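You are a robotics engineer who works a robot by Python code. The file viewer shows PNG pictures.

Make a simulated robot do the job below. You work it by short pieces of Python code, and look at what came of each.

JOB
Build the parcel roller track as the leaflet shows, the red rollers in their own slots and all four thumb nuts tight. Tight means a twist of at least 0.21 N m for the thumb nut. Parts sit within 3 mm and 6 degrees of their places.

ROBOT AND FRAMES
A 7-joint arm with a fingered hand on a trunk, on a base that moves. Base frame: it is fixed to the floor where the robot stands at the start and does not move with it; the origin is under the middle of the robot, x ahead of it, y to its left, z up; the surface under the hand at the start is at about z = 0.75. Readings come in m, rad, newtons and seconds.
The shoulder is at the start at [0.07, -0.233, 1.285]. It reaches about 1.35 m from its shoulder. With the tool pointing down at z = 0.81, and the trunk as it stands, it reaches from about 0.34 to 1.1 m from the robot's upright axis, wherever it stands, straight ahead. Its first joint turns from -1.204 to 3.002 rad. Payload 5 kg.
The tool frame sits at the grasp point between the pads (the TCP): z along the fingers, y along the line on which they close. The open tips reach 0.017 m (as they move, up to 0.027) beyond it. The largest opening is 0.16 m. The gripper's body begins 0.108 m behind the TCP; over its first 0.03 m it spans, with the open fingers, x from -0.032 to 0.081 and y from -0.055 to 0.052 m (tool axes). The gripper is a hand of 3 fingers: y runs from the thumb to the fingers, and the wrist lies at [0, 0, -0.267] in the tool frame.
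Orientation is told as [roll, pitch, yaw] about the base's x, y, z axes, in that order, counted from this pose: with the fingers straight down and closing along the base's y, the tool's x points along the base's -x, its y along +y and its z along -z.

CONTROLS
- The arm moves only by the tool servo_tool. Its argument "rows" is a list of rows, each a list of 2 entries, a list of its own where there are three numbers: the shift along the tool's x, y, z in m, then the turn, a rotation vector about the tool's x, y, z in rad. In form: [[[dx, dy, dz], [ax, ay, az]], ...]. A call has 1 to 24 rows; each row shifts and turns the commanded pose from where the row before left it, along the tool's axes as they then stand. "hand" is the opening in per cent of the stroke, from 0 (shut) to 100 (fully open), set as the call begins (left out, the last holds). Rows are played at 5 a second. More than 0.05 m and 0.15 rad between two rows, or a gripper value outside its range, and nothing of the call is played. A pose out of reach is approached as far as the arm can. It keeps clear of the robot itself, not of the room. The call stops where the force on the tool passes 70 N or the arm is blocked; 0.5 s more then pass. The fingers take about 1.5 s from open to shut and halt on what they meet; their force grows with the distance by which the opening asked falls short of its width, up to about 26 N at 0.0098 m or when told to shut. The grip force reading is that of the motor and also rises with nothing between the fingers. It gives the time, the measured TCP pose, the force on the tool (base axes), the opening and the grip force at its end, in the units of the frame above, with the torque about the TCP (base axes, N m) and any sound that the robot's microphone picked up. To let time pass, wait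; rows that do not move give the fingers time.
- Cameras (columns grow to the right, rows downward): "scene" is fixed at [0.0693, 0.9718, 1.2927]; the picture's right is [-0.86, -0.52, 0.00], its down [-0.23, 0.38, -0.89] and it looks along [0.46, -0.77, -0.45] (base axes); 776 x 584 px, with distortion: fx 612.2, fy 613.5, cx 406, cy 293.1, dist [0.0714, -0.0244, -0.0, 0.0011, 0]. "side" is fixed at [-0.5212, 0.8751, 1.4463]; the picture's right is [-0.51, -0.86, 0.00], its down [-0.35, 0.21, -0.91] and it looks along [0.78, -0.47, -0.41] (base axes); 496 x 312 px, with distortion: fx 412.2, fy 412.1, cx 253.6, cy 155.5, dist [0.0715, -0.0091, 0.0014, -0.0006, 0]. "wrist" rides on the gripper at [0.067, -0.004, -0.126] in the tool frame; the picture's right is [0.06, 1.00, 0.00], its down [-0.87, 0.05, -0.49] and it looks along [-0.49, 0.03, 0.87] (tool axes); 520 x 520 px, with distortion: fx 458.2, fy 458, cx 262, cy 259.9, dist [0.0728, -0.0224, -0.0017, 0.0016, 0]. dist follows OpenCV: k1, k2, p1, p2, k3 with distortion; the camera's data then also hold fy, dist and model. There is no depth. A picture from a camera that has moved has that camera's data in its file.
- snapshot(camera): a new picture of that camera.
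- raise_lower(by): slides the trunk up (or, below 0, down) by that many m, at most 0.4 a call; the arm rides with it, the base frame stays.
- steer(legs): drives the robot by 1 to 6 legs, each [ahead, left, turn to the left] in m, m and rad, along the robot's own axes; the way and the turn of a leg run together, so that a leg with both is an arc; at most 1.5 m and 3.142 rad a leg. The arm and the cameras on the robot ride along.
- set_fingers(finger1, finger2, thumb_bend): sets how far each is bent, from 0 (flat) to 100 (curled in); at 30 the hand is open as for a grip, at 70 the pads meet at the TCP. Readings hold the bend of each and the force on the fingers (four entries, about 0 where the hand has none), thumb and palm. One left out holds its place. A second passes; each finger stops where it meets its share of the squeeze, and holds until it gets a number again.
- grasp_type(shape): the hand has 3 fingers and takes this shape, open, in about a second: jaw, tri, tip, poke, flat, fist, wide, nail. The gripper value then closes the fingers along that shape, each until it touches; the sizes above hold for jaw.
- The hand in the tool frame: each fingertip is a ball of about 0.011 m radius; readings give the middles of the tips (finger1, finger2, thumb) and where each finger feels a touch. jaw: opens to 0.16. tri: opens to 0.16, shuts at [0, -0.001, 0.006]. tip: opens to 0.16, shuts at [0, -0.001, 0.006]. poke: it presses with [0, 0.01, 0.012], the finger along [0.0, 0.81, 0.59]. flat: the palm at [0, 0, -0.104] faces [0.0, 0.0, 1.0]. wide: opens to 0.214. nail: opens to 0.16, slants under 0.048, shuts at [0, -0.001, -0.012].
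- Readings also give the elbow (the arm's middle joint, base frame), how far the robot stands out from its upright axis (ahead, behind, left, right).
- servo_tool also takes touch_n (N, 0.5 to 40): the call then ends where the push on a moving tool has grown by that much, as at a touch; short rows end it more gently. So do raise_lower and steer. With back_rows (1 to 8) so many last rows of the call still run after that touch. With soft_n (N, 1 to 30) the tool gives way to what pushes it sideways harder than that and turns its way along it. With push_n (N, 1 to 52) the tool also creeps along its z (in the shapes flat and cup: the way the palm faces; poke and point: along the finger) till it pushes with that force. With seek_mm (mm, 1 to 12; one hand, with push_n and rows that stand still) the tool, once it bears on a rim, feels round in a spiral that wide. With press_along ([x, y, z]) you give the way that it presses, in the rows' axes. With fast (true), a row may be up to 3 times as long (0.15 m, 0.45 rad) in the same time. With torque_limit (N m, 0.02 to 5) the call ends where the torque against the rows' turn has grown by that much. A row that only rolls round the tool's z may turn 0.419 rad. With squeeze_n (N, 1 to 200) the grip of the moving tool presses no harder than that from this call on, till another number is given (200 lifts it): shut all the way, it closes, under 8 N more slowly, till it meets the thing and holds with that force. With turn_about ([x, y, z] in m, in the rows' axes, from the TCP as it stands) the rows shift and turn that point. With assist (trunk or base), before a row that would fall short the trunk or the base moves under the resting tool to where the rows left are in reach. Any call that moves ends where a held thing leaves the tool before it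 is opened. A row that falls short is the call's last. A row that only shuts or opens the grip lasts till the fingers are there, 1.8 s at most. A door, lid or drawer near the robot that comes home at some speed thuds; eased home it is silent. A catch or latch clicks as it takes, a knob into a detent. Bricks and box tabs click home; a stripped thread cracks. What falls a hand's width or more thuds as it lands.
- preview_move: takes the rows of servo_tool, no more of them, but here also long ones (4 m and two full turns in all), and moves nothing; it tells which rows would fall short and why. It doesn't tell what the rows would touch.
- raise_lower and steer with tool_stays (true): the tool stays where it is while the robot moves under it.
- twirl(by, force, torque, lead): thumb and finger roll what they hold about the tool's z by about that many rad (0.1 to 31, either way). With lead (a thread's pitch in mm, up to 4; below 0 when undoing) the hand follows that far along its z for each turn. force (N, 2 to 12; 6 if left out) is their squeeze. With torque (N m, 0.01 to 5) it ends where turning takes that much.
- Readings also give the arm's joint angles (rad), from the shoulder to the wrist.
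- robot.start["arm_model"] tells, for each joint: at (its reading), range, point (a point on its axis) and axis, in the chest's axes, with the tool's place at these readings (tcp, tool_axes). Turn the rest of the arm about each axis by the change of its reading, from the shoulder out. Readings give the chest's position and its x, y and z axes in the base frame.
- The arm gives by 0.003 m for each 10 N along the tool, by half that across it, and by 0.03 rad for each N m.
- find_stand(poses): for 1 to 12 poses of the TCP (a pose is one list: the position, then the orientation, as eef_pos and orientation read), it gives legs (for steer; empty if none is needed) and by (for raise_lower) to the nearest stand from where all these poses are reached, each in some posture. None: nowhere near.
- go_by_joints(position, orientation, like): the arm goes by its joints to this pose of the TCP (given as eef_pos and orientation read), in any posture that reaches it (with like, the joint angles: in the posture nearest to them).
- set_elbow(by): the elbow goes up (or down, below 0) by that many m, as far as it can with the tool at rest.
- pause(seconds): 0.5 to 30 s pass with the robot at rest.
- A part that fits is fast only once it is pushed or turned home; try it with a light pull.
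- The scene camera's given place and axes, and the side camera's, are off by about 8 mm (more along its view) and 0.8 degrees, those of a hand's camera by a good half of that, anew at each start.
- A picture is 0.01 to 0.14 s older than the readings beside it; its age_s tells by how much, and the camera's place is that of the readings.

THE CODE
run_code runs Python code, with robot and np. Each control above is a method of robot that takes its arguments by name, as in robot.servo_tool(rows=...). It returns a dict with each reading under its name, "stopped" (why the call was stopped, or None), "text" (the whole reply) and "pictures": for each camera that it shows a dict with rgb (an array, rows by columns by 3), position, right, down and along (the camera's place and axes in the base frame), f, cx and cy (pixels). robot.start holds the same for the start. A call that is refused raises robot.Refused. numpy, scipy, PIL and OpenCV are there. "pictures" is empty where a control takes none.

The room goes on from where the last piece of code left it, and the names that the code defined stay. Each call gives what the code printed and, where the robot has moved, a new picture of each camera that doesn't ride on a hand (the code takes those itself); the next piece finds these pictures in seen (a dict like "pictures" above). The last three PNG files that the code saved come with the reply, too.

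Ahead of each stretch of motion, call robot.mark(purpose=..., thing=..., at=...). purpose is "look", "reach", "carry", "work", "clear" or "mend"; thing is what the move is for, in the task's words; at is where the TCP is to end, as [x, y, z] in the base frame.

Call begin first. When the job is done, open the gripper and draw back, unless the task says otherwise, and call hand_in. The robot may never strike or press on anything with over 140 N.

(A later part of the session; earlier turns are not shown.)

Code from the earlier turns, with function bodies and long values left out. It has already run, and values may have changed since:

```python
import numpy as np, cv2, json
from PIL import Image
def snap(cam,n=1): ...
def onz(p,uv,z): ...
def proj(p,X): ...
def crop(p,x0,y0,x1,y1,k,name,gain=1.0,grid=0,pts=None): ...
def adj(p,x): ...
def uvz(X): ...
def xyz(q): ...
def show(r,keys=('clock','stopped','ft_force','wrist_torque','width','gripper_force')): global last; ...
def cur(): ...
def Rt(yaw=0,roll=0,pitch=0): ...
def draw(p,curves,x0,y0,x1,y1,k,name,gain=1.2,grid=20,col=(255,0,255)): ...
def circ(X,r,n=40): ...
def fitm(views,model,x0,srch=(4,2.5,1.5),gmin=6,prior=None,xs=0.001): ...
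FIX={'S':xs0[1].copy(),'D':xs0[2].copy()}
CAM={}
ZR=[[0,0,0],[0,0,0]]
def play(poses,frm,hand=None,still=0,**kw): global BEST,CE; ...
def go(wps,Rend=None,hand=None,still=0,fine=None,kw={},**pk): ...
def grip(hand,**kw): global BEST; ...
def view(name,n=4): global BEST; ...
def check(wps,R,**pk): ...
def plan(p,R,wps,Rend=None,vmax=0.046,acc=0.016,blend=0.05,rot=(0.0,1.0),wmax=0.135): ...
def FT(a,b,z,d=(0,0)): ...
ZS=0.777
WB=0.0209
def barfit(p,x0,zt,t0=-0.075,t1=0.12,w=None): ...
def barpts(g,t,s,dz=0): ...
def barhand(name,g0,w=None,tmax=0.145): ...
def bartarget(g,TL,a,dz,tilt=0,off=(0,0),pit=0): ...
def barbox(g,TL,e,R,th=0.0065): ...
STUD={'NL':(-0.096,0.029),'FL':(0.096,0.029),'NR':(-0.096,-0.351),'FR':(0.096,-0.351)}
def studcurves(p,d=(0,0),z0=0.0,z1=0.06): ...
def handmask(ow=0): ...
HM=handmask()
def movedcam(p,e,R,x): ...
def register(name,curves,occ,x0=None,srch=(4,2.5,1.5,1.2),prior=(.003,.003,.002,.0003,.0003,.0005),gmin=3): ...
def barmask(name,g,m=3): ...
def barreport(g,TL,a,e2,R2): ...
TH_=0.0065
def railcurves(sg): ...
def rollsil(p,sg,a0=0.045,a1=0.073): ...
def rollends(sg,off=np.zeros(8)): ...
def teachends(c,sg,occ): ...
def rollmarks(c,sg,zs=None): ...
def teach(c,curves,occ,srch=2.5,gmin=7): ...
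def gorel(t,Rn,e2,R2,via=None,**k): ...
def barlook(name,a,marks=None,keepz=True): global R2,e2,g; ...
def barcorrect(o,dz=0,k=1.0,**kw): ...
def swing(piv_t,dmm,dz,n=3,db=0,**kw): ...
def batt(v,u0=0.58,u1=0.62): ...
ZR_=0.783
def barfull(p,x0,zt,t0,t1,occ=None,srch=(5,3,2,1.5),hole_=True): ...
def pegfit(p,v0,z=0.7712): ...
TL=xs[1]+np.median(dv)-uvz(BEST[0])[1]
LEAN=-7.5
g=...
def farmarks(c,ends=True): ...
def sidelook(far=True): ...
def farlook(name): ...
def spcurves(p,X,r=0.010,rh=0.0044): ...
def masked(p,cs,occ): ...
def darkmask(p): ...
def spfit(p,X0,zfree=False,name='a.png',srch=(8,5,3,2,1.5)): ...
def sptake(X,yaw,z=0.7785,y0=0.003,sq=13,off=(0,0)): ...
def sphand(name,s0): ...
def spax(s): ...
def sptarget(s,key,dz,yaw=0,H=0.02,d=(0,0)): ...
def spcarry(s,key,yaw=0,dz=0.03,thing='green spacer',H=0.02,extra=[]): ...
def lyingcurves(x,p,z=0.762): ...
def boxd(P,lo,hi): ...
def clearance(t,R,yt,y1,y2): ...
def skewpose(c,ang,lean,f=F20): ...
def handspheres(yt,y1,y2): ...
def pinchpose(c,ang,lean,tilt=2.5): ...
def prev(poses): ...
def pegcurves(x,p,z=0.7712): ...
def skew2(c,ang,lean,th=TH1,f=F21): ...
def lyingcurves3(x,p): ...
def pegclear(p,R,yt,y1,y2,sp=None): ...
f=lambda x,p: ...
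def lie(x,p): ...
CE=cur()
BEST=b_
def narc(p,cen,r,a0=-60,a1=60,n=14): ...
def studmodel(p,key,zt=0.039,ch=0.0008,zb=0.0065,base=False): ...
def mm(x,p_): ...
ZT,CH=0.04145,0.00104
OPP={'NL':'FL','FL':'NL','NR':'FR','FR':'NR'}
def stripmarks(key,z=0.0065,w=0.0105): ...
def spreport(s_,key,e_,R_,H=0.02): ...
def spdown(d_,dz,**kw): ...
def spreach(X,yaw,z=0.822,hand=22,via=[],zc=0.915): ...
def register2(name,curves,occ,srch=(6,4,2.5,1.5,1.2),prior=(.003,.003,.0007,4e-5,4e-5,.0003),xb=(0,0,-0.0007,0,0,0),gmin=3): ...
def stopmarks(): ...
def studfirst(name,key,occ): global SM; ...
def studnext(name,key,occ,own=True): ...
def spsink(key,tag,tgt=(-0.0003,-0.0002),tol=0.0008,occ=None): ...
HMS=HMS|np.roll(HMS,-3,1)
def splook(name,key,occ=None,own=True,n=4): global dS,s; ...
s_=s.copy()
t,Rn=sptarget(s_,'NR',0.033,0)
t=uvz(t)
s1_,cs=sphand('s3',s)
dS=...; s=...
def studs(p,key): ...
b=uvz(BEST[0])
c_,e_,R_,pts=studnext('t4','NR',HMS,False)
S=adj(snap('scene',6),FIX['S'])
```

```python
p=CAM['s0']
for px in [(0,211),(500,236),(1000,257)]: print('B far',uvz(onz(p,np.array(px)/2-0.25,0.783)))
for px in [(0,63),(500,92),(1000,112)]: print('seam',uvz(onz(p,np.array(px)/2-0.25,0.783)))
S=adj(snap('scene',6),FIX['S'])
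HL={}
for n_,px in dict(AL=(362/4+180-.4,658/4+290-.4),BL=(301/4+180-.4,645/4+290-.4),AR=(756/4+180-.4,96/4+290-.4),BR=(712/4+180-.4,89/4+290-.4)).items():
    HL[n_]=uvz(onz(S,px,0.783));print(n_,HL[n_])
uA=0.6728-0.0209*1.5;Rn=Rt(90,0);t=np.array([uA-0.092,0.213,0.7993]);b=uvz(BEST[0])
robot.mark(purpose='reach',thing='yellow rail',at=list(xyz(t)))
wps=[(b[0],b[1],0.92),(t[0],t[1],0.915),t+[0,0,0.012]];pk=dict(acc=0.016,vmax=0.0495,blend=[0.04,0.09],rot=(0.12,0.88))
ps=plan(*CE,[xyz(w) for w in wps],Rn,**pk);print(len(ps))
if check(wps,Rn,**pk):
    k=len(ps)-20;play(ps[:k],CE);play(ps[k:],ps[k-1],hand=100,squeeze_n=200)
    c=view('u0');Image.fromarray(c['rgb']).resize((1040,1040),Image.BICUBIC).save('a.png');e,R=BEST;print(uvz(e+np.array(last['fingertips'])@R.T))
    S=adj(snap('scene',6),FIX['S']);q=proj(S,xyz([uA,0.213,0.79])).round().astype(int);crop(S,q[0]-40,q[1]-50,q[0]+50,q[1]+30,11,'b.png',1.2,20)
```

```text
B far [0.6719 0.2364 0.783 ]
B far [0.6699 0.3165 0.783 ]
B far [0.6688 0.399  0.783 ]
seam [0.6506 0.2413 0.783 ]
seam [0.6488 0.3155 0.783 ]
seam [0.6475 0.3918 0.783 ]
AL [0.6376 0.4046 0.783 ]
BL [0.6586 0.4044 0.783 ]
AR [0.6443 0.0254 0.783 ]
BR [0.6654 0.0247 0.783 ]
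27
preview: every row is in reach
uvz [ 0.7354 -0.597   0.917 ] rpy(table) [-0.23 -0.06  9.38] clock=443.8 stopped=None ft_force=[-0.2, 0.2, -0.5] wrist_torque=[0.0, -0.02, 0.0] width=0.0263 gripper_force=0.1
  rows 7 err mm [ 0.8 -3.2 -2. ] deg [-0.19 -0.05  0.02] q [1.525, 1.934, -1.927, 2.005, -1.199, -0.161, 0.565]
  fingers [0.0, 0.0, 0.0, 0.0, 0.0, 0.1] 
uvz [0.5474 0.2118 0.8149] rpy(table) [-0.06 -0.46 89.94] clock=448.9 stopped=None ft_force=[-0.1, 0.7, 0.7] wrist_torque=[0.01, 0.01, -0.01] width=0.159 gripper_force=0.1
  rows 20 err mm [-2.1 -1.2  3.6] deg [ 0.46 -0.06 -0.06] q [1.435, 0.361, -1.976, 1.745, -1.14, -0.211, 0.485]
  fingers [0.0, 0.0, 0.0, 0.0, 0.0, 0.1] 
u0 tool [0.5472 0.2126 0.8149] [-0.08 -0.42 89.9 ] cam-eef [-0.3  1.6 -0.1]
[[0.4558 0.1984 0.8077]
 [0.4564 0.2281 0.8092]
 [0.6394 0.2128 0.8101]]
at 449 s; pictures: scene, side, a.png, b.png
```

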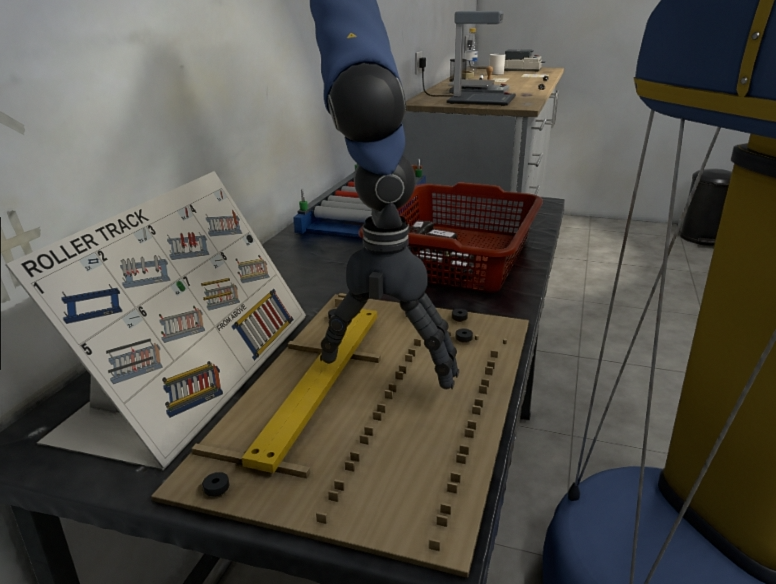

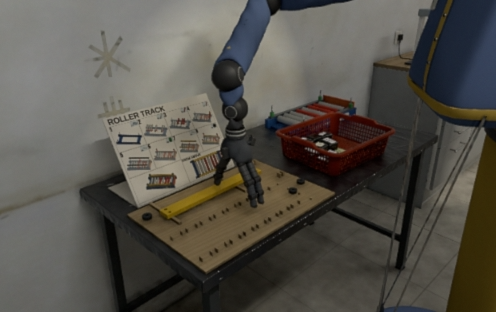

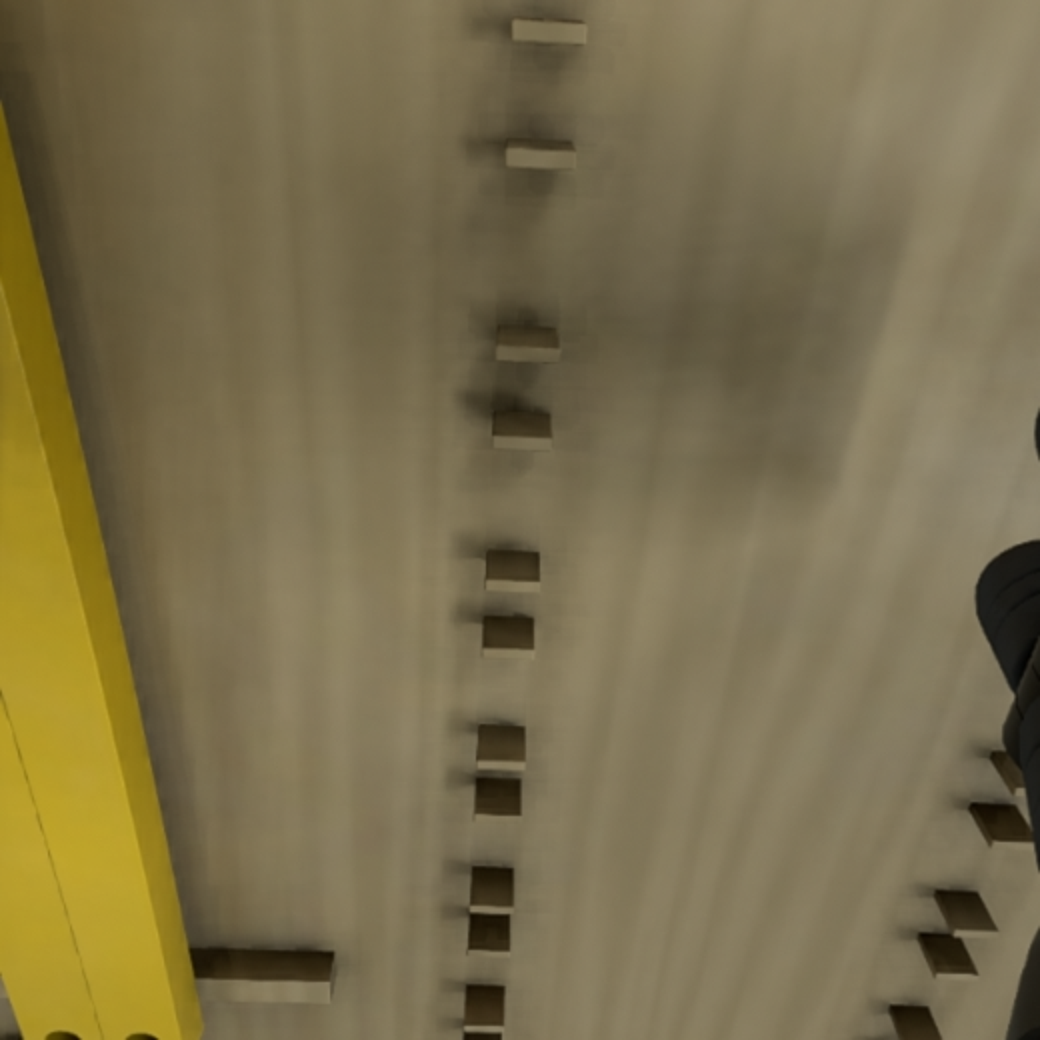

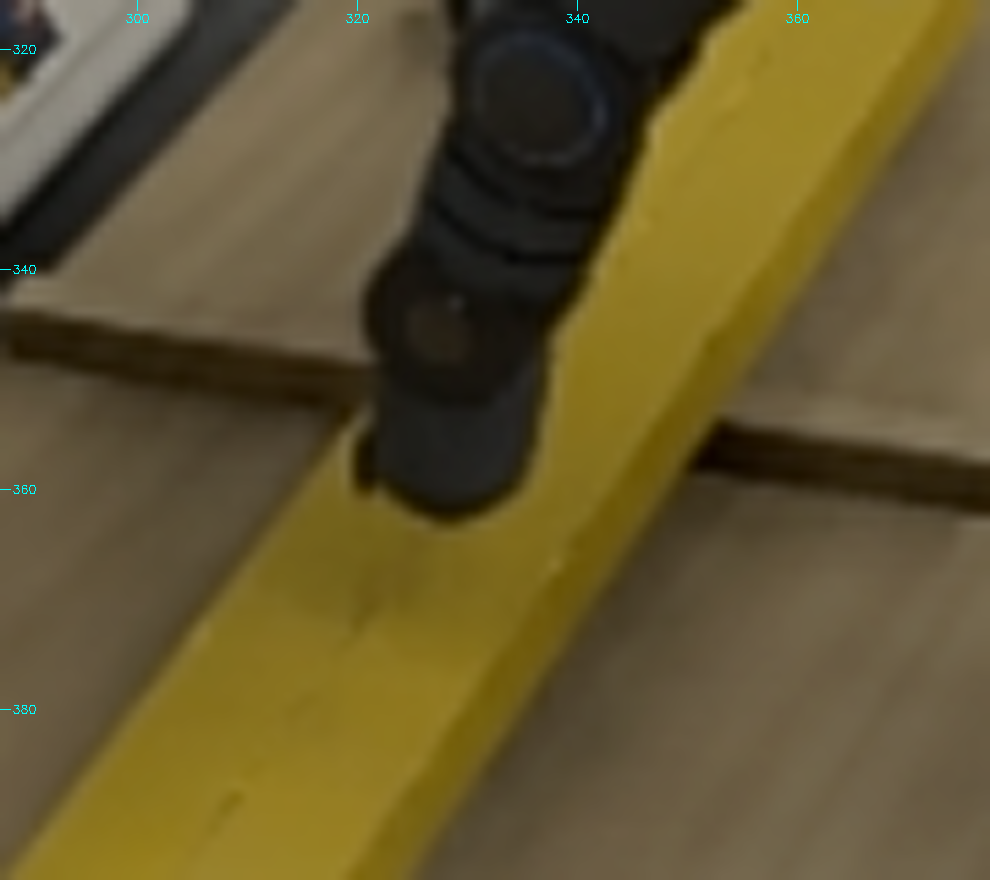

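```python
b=uvz(BEST[0]);robot.mark(purpose='reach',thing='yellow rail',at=list(xyz(b+[0.005,0,-0.016])))
go([b+[0.0045,0.001,-0.0145]],None,fine=True,acc=0.006)
robot.mark(purpose='work',thing='yellow rail',at=list(xyz(b+[-0.032,0,-0.016])))
b=uvz(BEST[0]);R=BEST[1];st=lambda mm:[list(R.T@xyz([-mm*1e-3,0,0])),[0,0,0]]
r=robot.servo_tool(rows=[ZR]*3+[st(k) for k in(2,4,5,5,5,5,5,4,2)],push_n=5);show(r);CE=BEST=cur();print(r['text'])
c=view('u1');Image.fromarray(c['rgb']).resize((1040,1040),Image.BICUBIC).save('a.png');e,R=BEST;print(uvz(e+np.array(last['fingertips'])@R.T))
S=adj(snap('scene',6),FIX['S']);crop(S,200,290,440,500,4,'b.png',1.1,20)
```

```text
uvz [0.5535 0.2125 0.7982] rpy(table) [-0.11 -0.34 89.88] clock=449.9 stopped=None ft_force=[0.0, -0.3, -0.3] wrist_torque=[-0.03, -0.04, -0.03] width=0.159 gripper_force=0.0
  rows 3 err mm [ 1.8 -1.1 -2.2] deg [-0.07 -0.03 -0.02] q [1.417, 0.36, -1.983, 1.717, -1.124, -0.218, 0.459]
  fingers [0.0, 0.0, 0.0, 0.0, 0.2, 0.0] 
uvz [0.5173 0.2136 0.7957] rpy(table) [-1.15 -0.29 89.76] clock=452.7 stopped=None ft_force=[1.2, 0.9, 7.0] wrist_torque=[0.17, -0.55, 0.03] width=0.1598 gripper_force=0.0
clock: 452.7
eef_pos: [0.4479, 0.3355, 0.7957]
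orientation: [-0.02, -0.005, 1.818]
ft_force: [1.2, 0.9, 7.0]
wrist_torque: [0.17, -0.55, 0.03]
width: 0.1598
gripper_force: 0.0
shape: tip
bend: [30.0, 30.0, 30.0]
finger forces: [0.1, 0.0, 0.0, 0.1, 6.2, 0.0]
fingertips: [[0.0144, 0.0914, 0.0069], [-0.0153, 0.0909, 0.0056], [-0.0003, -0.0921, 0.0049]]
touch: [-, -, [0.0005, -0.0919, 0.0151]]
joint angles: [1.401, 0.326, -1.979, 1.756, -1.145, -0.265, 0.532]
elbow: [0.7296, 0.075, 1.3372]
joints allow a turn about the tool's z of: [2.618, -3.665]
trunk travel left (down, up): [-0.838, 0.102]
robot x, y, heading: [0.0686, -0.1865, 0.941]
stands out: [0.736, 0.28, 0.28, 0.469]
chest position: [0.074, -0.1852, 1.4441]
chest axes: [[0.5895, 0.8077, -0.0046], [-0.8077, 0.5895, 0.0024], [0.0047, 0.0023, 1.0]]
u1 tool [0.5173 0.2134 0.7958] [-1.08 -0.35 89.77] cam-eef [ 0.2 -0.4  0.2]
[[0.426  0.1994 0.7871]
 [0.4266 0.2291 0.7886]
 [0.6095 0.2133 0.7927]]
at 453 s; pictures: scene, side, a.png, b.png
```

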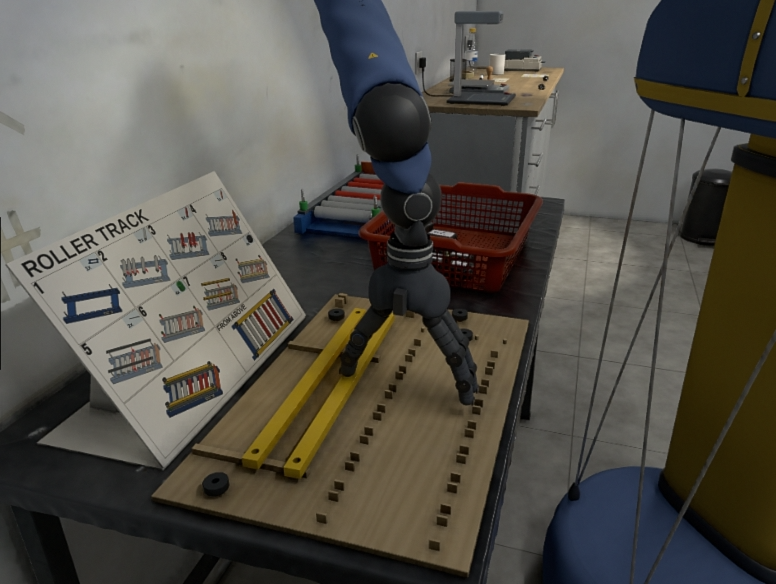

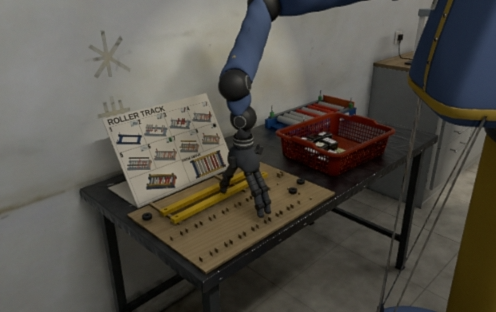

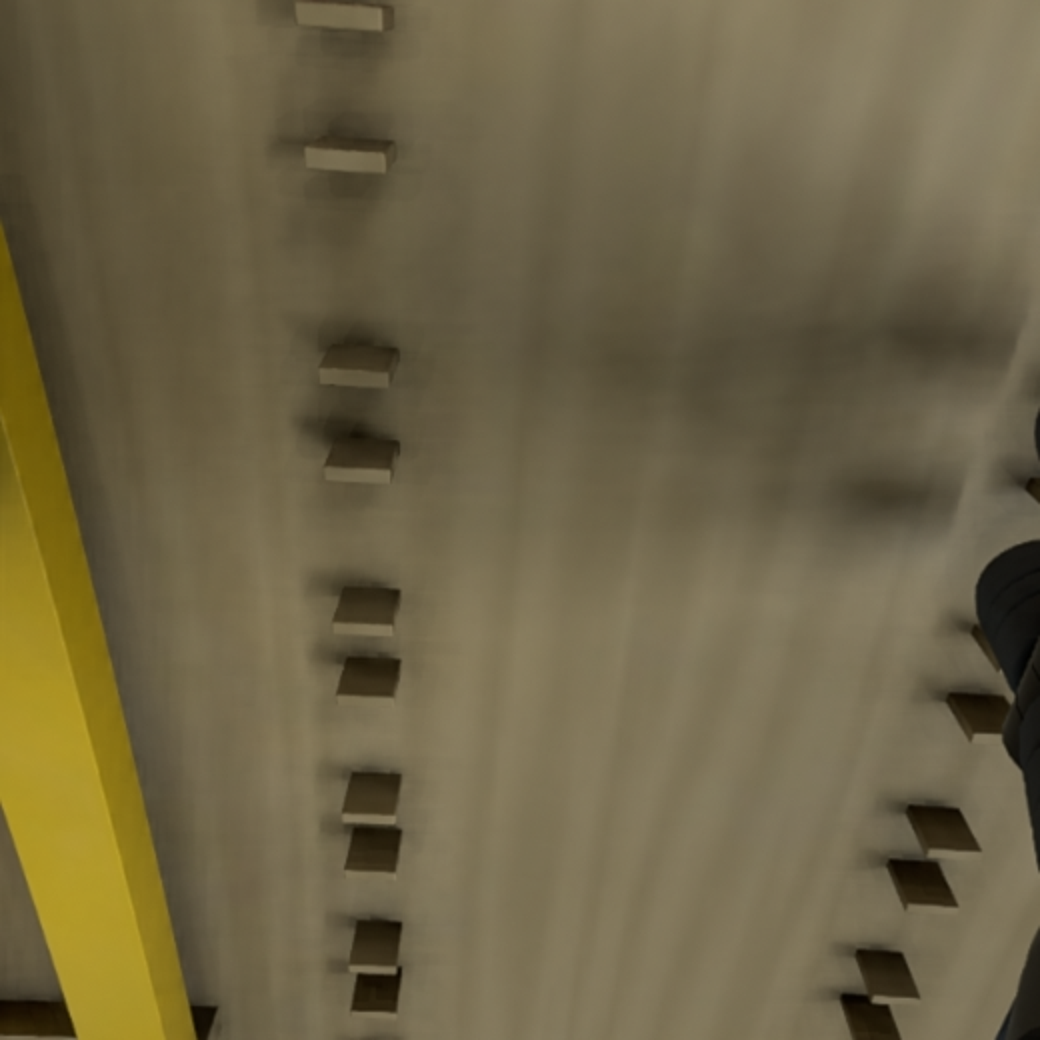

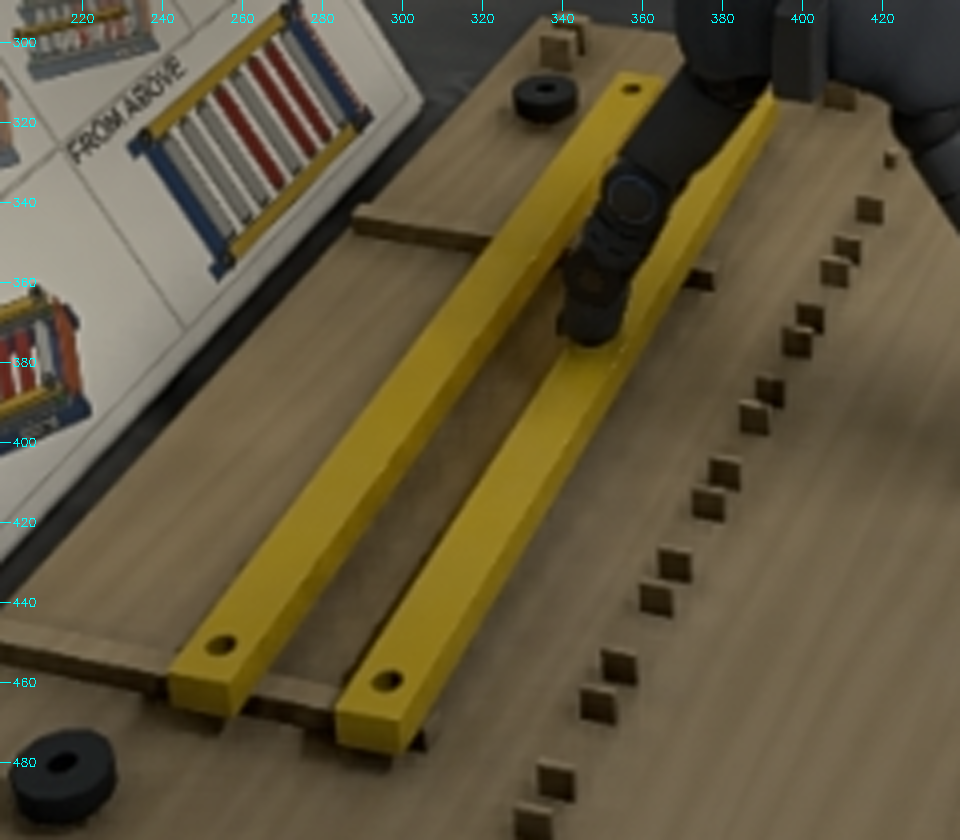

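```python
AL=uvz(onz(S,(387/4+200-.4,681/4+290-.4),0.783));print(AL)
b=uvz(BEST[0]);Rn=Rt(91.0,-5);t=np.array([0.6075,0.2145,0.814])
robot.mark(purpose='reach',thing='yellow rail',at=list(xyz([t[0],t[1],0.781])))
ps=plan(*CE,[xyz(b+[0,0,0.03]),xyz(t+[-0.01,0,0.008]),xyz(t)],Rn,acc=0.009,blend=[0.018,0.008],rot=(0.2,1))
print([round(float(P_[2]),3) for P_,_ in ps])
play(ps[:2],CE);play(ps[2:],ps[1],hand=17,still=1)
c=view('u2');print(last['fingertips'])
xA,cs=barfull(c,[AL[0],AL[1],0.0017],0.783,-0.06,0.2,srch=(10,6,3,2,1.5));draw(c,cs,0,0,520,520,2,'a.png',1.2)
```

```text
[0.6021 0.4051 0.783 ]
[0.802, 0.816, 0.825, 0.823, 0.822, 0.817, 0.814]
uvz [0.5189 0.2117 0.8156] rpy(table) [-0.11 -0.17 89.82] clock=453.5 stopped=None ft_force=[-0.8, -0.7, 0.5] wrist_torque=[0.02, -0.01, 0.01] width=0.1592 gripper_force=0.0
  rows 2 err mm [ 0.1 -1.7 -0.8] deg [-0.11  1.03  0.06] q [1.419, 0.34, -1.962, 1.775, -1.164, -0.236, 0.538]
  fingers [0.0, 0.0, 0.1, 0.1, 0.0, 0.0] 
uvz [0.6071 0.2141 0.8108] rpy(table) [-3.67 -0.06 91.25] clock=455.2 stopped=None ft_force=[-0.1, -0.6, 0.0] wrist_torque=[0.01, 0.01, 0.0] width=0.0602 gripper_force=0.1
  rows 6 err mm [-0.4 -0.4 -3.2] deg [0.03 1.33 0.25] q [1.445, 0.379, -1.99, 1.679, -1.145, -0.229, 0.387]
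  fingers [0.0, 0.0, 0.1, 0.0, 0.0, 0.0] 
u2 tool [0.6067 0.2137 0.8113] [-3.65 -0.   91.23] cam-eef [-0.8 -0.9  0.9]
[[0.015, 0.0341, 0.0063], [-0.0155, 0.0316, 0.006], [0.0008, -0.0495, 0.0052]]
left hole [0.5994 0.4235] yaw 0.33 w 20.95 0.07 0.61
at 456 s; pictures: scene, side, a.png
```

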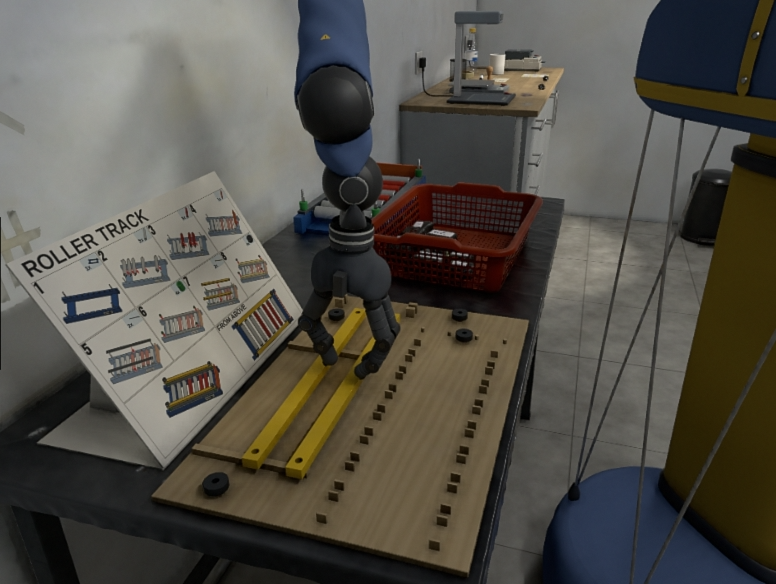

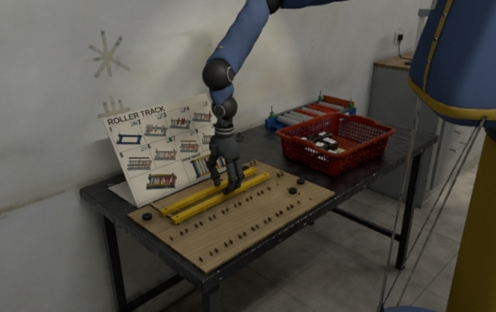

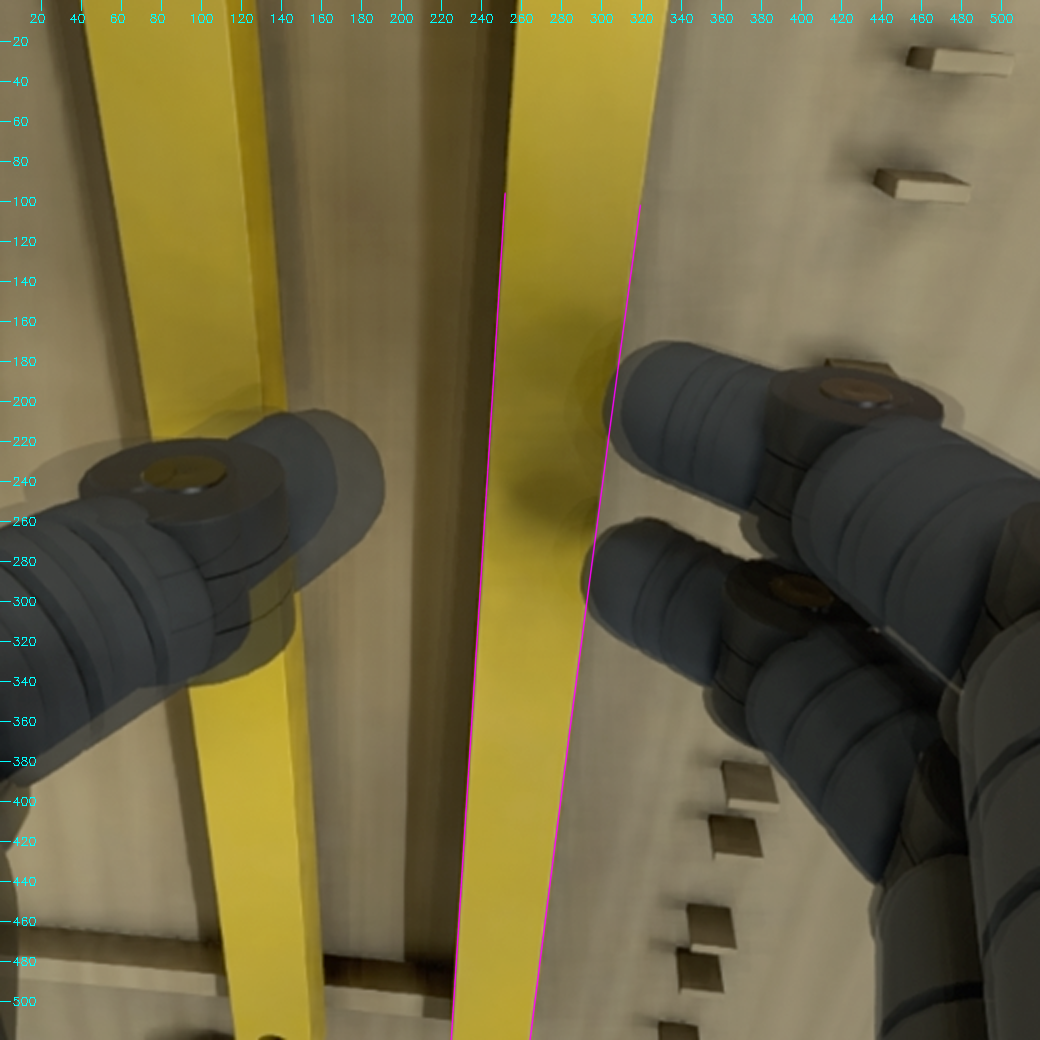

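```python
c=view('u2')
S=adj(snap('scene',12),FIX['S'])
def holefit(p,X,r=0.0048,srch=(3,2,1.5),name=None):
    X=xyz(X);cs_=circ(X,r,48);uv=proj(p,cs_);H,W=p['rgb'].shape[:2];m=(uv[:,0]>2)&(uv[:,0]<W-3)&(uv[:,1]>2)&(uv[:,1]<H-3)
    i=np.argmin(m);o=np.roll(np.arange(len(m)),-i);o=o[m[o]] if not m.all() else np.arange(len(m))
    if len(o)<4:return None
    f_=lambda x,p:[circ([x[0],x[1],X[2]],r,48)[o]]
    x,er,fr=fitm(p,f_,X[:2],srch,gmin=3,prior=[.003,.003]);return uvz([x[0],x[1],X[2]]),len(o),round(er,2)
for n_ in('s0','u0','u2'):
    print(n_,'B',holefit(CAM[n_],[0.6586,0.4040,0.783],srch=(5,3,2,1.5)))
print('u0 A',holefit(CAM['u0'],[0.6376,0.4040,0.783],srch=(5,3,2,1.5)))
print('scene B',holefit(S,[0.6586,0.4044,0.783],srch=(1.5,1)),'A',holefit(S,[0.6021,0.4051,0.783],srch=(1.5,1)))
print('scene B right',holefit(S,[0.6654,0.0247,0.783],srch=(1.5,1)))
# far row of pegs: top edges
def farpeg(x,p,v0,z=0.7712): return [xyz(np.linspace((0.5437-0.004+x[1],v0+x[0]+sg*0.0018,z),(0.5437+0.004+x[1],v0+x[0]+sg*0.0018,z),8)) for sg in(1,)]
PV=[0.1519,0.1693,0.204,0.2215,0.2562,0.2737,0.3074,0.3255]
for n_ in('u0','u1','u2'):
    o=[]
    for v0 in PV:
        uv=proj(CAM[n_],xyz([0.5437,v0,0.7712])).round().astype(int)
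        if uv.min()<5 or uv.max()>512 or (n_=='u2' and HM[uv[1],uv[0]]): o.append(np.nan);continue
        x,er,fr=fitm(CAM[n_],lambda x,p:farpeg(x,p,v0),[0,0],(3,2,1.5),gmin=3,prior=[.003,.0001]);o.append(round(x[0]*1000,2))
    print(n_,o)
draw(CAM['u0'],[proj(CAM['u0'],k) for v0 in PV for k in farpeg([0,0],None,v0)],200,0,340,400,3,'a.png',1.3)
xA,cs=barfull(c,[0.6005,0.4045,0.0006],0.783,-0.06,0.17,srch=(6,3,2,1.5),hole_=False);draw(c,cs,0,0,520,520,2,'b.png',1.2)
```

```text
u2 tool [0.6067 0.2137 0.8113] [-3.65 -0.   91.23] cam-eef [-0.9 -0.9  0.9]
s0 B (array([0.6581, 0.403 , 0.783 ]), 14, 0.07)
u0 B (array([0.6581, 0.4032, 0.783 ]), 8, 0.05)
u2 B None
u0 A (array([0.6373, 0.4037, 0.783 ]), 6, 0.05)
scene B (array([0.6585, 0.4045, 0.783 ]), 48, 0.19) A (array([0.5998, 0.4048, 0.783 ]), 48, 0.22)
scene B right (array([0.6659, 0.0242, 0.783 ]), 48, 0.08)
u0 [np.float64(-0.92), np.float64(-0.02), np.float64(-0.94), np.float64(-0.32), np.float64(-0.95), np.float64(-0.45), np.float64(0.24), np.float64(-2.52)]
u1 [np.float64(-1.01), np.float64(-0.13), np.float64(-0.96), np.float64(-0.28), np.float64(-1.06), np.float64(0.0), np.float64(0.13), np.float64(-2.75)]
u2 [np.float64(-0.83), np.float64(-0.05), nan, nan, nan, nan, nan, np.float64(-2.25)]
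left hole [0.5994 0.4103] yaw 0.32 w 20.94 0.08 0.99
at 456 s; pictures: a.png, b.png
```

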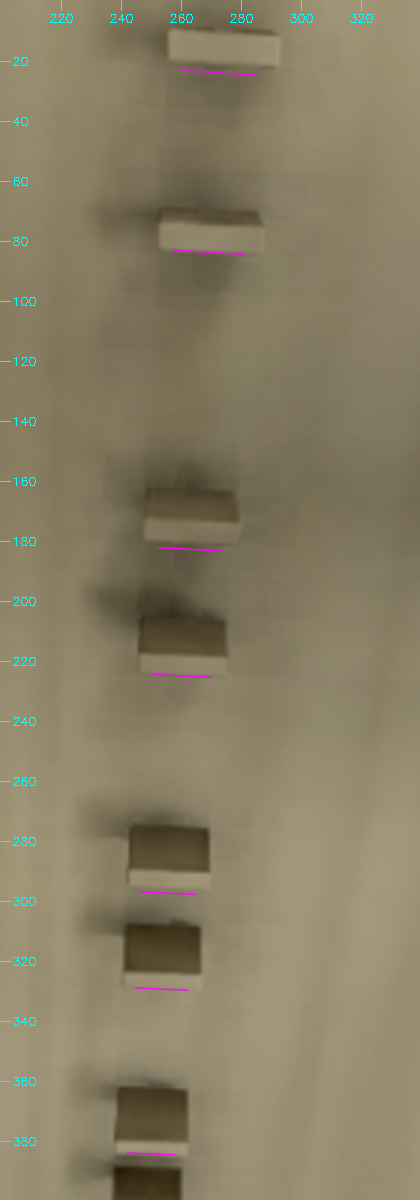

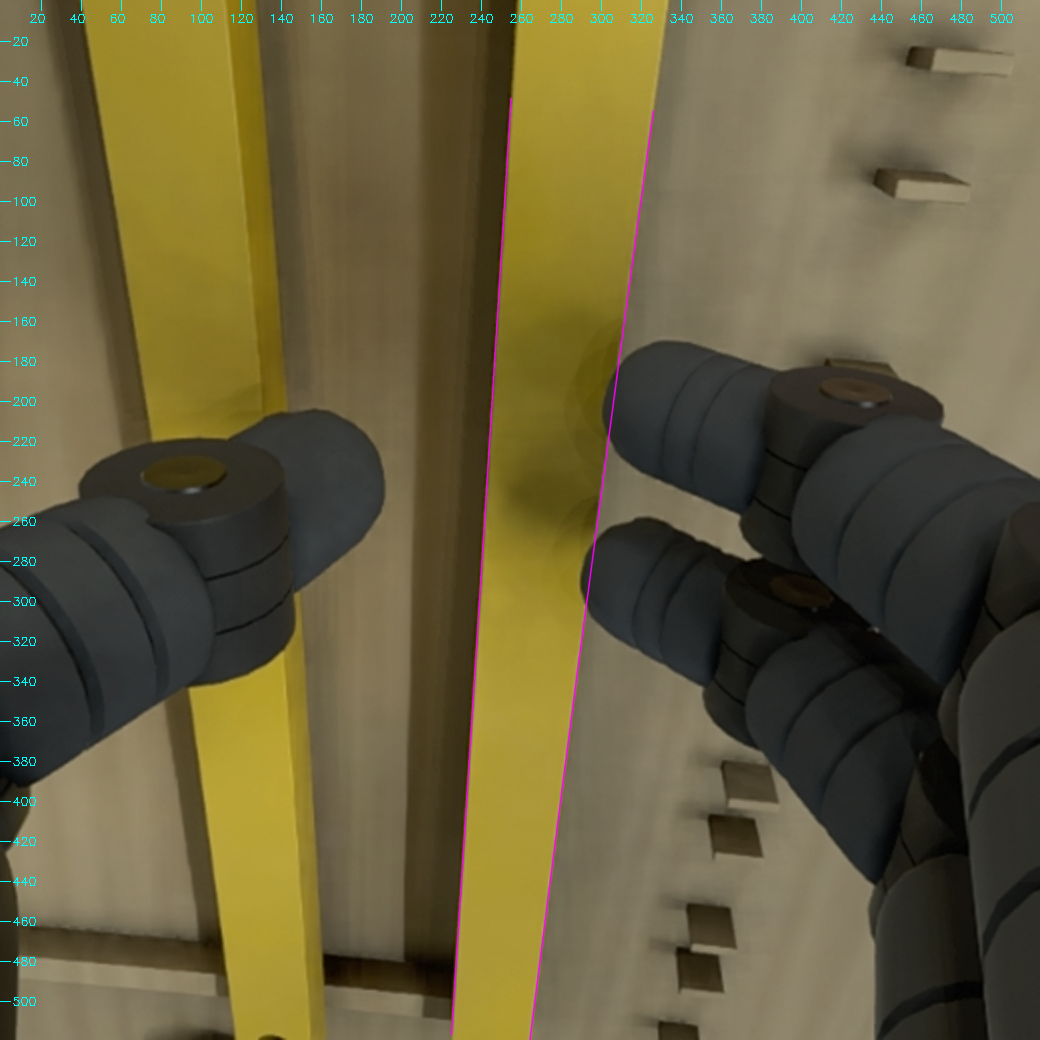

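```python
HA=np.array([0.5994,0.4035,0.783]);Rn=Rt(90.32,-5);t=np.array([0.5995,0.2135,0.7808])
robot.mark(purpose='reach',thing='yellow rail',at=list(xyz(t)))
go([t+[0,0,0.018],t],Rn,fine=True,acc=0.006,blend=0.006,rot=(0,0.6))
c=view('u3');print(last['fingertips'],last['touch'])
xA,cs=barfull(c,[0.5994,0.4035,0.00056],0.783,-0.06,0.13,srch=(6,3,2,1.5),hole_=False);draw(c,cs,0,0,520,520,2,'b.png',1.2)
e,R=BEST;print(uvz(e+np.array(last['fingertips'])@R.T))
```

```text
uvz [0.5991 0.2135 0.7802] rpy(table) [-5.39  0.17 90.39] clock=457.1 stopped=None ft_force=[0.8, -0.7, 0.2] wrist_torque=[-0.03, 0.0, -0.01] width=0.0267 gripper_force=0.0
  rows 5 err mm [-0.4  0.  -0.6] deg [-0.17 -0.39  0.07] q [1.407, 0.356, -2.005, 1.653, -1.129, -0.283, 0.403]
  fingers [0.1, 0.0, 0.0, 0.1, 0.0, 0.0] 
u3 tool [0.5992 0.2136 0.7802] [-5.35  0.13 90.47] cam-eef [0.1 0.1 0.1]
Traceback (most recent call last):
  File "code217", line 4, in <module>
    c=view('u3');print(last['fingertips'],last['touch'])
                                          ~~~~^^^^^^^^^
KeyError: 'touch'
at 457 s; pictures: scene, side
```

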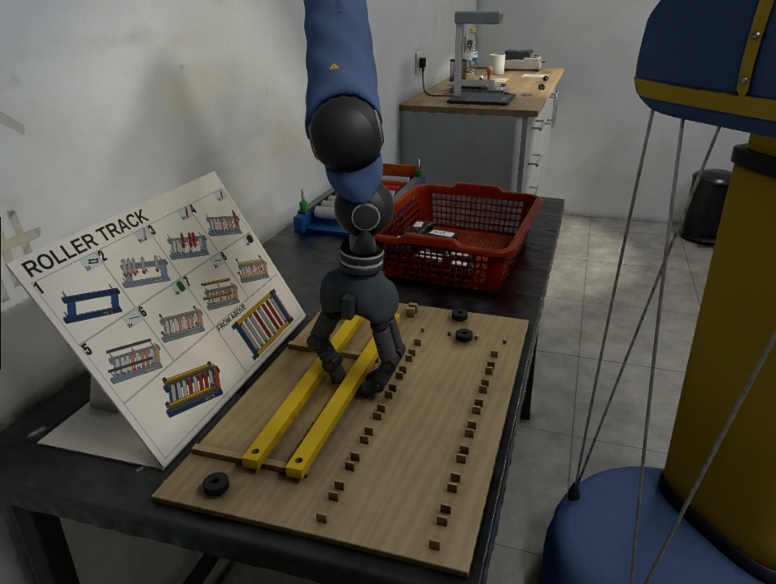

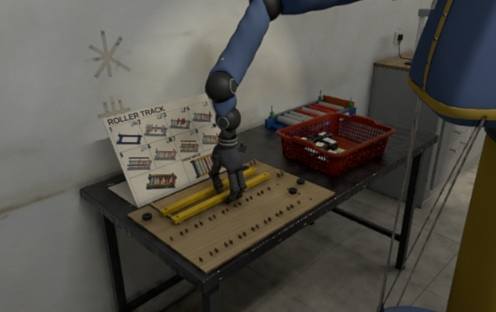

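```python
c=CAM['u3'];print(last['fingertips'])
xA,cs=barfull(c,[0.5994,0.4035,0.00056],0.783,-0.06,0.13,srch=(6,3,2,1.5),hole_=False);draw(c,cs,0,0,520,520,2,'b.png',1.2)
e,R=BEST;print(uvz(e+np.array(last['fingertips'])@R.T))
def pegread(n_,occ=True):
    o=[]
    for v0 in PV:
        uv=proj(CAM[n_],xyz([0.5437,v0,0.7712])).round().astype(int)
        if uv.min()<5 or uv.max()>512 or (occ and HM[uv[1],uv[0]]): o.append(np.nan);continue
        x,er,fr=fitm(CAM[n_],lambda x,p:farpeg(x,p,v0),[0,0],(3,2,1.5),gmin=3,prior=[.003,.0001]);o.append(round(float(x[0]*1000),2))
    print(n_,o)
pegread('u3')
```

```text
[[0.015, 0.024, 0.0067], [-0.0144, 0.0238, 0.0062], [0.0004, -0.0243, 0.0042]]
left hole [0.599  0.4005] yaw 0.27 w 20.97 0.07 0.96
[[0.576  0.1984 0.7714]
 [0.5759 0.2278 0.7718]
 [0.6238 0.2134 0.7783]]
u3 [-0.27, 0.52, nan, nan, nan, nan, 1.56, -1.33]
at 457 s; pictures: b.png
```

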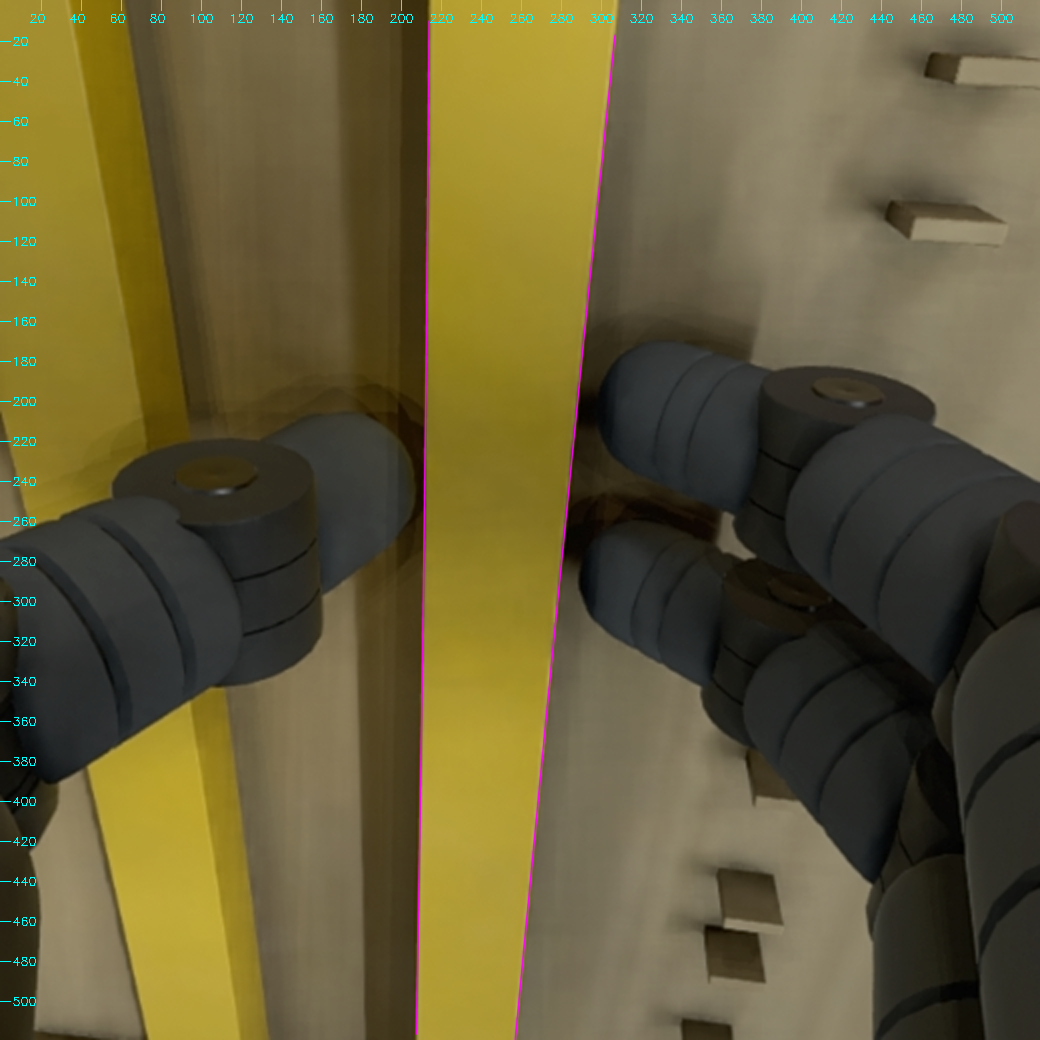

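```python
S0_=adj(snap('scene',8),FIX['S']);h0=holefit(S0_,[0.5998,0.4048,0.783],srch=(1.5,1))
play([],CE,0,2,squeeze_n=22);print(last.get('touch'),last['fingertips'])
c=view('u4');pegread('u4');e,R=BEST
S=adj(snap('scene',8),FIX['S']);print(h0,holefit(S,[0.5998,0.4048,0.783],srch=(2,1.5,1)))
g,cs=barhand('u4',[0.0,-0.0030,0,0]);draw(c,[proj(c,k) for k in cs],60,0,400,520,2,'b.png',1.2)
```

```text
uvz [0.5994 0.2134 0.7802] rpy(table) [-5.39  0.17 90.39] clock=458.2 stopped=None ft_force=[-0.2, -0.3, 0.5] wrist_torque=[-0.01, 0.03, 0.01] width=0.0176 gripper_force=22.3
  fingers [9.3, 9.9, 0.1, 0.0, 19.3, 0.0] 
[[0.0151, 0.0105, 0.0061], [-0.0156, 0.0107, 0.0062], [-0.0001, -0.0106, 0.004]] [[0.0149, 0.0196, 0.0064], [-0.0163, 0.0196, 0.0063], [-0.0003, -0.0196, 0.0038]]
u4 tool [0.5995 0.2136 0.7803] [-5.35  0.12 90.46] cam-eef [0.1 0.3 0.1]
u4 [-0.32, 0.51, nan, nan, nan, nan, 1.53, -1.38]
(array([0.5997, 0.4048, 0.783 ]), 48, 0.22) (array([0.5994, 0.4042, 0.783 ]), 48, 0.25)
bar in tool: y,z mm [ 0.12 -3.64] yaw,pitch [-0.21 -0.19] 0.06 0.89
at 458 s; pictures: scene, side, b.png
```

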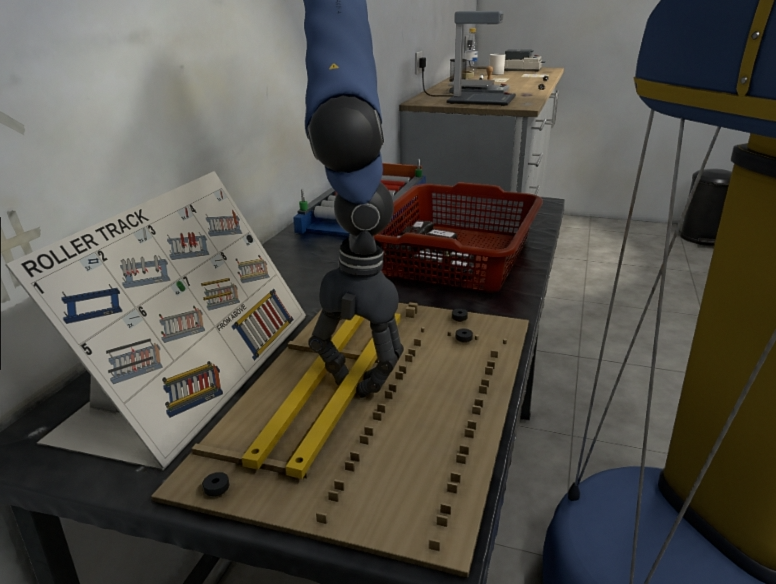

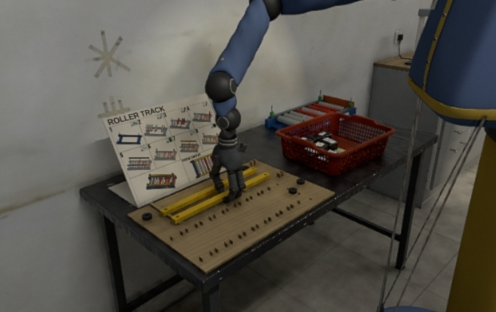

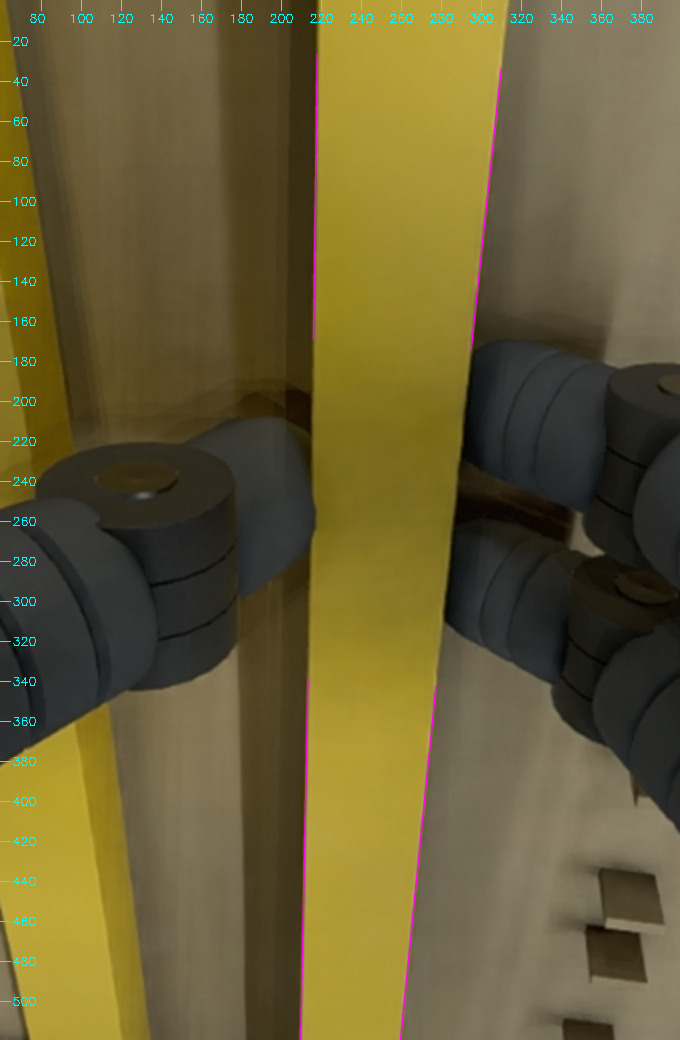

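```python
TL=0.1902;TH_=0.0125
def endface(p,e_,R_,g_,roll):
    # corners of the left end face, rolled about the bar's axis (deg, in the tool frame)
    ctr=barpts(g_,TL+0.015,0,0)[0];cs_,sn=np.cos(np.radians(roll)),np.sin(np.radians(roll))
    n_=np.array([0,cs_,-sn]);d_=np.array([0,sn,cs_])
    P=[ctr-n_*WB/2,ctr+n_*WB/2,ctr+n_*WB/2+d_*TH_,ctr-n_*WB/2+d_*TH_]
    return [e_+np.linspace(P[i]*0.85+P[(i+1)%4]*0.15,P[i]*0.15+P[(i+1)%4]*0.85,8)@R_.T for i in range(4)]
def rollfit(p,e_,R_,g_,name):
    f_=lambda x,p:[k+xyz([x[0],0,x[1]]) for k in endface(p,e_,R_,g_,x[2]*1000)]
    x,er,fr=fitm(p,f_,[0,0,0.003],(2.5,1.5,1),gmin=2,prior=[.005,.005,.05]);print('end face: du,dz mm, roll deg',np.round(x*1000,1),round(er,2),fr)
    q_=proj(p,f_(x,p)[0][0]).round().astype(int);draw(p,[proj(p,k) for k in f_(x,p)],q_[0]-15,q_[1]-22,q_[0]+30,q_[1]+20,20,name,1.1,10);return x
S=adj(snap('scene',10),FIX['S']);rollfit(S,*BEST,g,'a.png')
b=uvz(BEST[0]);robot.mark(purpose='carry',thing='yellow rail',at=list(FT(0.096,-0.161,0.036)))
go([b+[0,0,0.035]],None,fine=True,acc=0.007)
print(last.get('touch'),last['fingertips'])
c=view('u5');g,cs=barhand('u5',g)
S=adj(snap('scene',10),FIX['S']);rollfit(S,*BEST,g,'b.png')
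```

```text
end face: du,dz mm, roll deg [ 1.8 -1.9  3.1] 0.13 1.0
uvz [0.6014 0.2134 0.8141] rpy(table) [-5.39  0.06 90.39] clock=459.6 stopped=None ft_force=[0.3, -0.2, -1.1] wrist_torque=[0.03, 0.03, 0.0] width=0.0176 gripper_force=21.5
  rows 5 err mm [ 1.9 -0.2 -1.2] deg [ 0.06 -0.04 -0.07] q [1.456, 0.365, -1.997, 1.702, -1.162, -0.255, 0.442]
  fingers [9.6, 10.1, 0.0, 0.0, 19.6, 0.0] 
[[0.0153, 0.0112, 0.006], [-0.015, 0.0108, 0.0058], [-0.0003, -0.0108, 0.0035]] [[0.0149, 0.0196, 0.0064], [-0.0163, 0.0196, 0.0063], [-0.0003, -0.0196, 0.0038]]
u5 tool [0.6005 0.2143 0.8144] [-5.35  0.01 90.46] cam-eef [-1.7  1.9  0.6]
bar in tool: y,z mm [ 0.25 -2.53] yaw,pitch [-0.32 -0.43] 0.11 0.9
end face: du,dz mm, roll deg [ 0.5 -0.3  1.9] 0.11 1.0
at 460 s; pictures: scene, side, a.png, b.png
```

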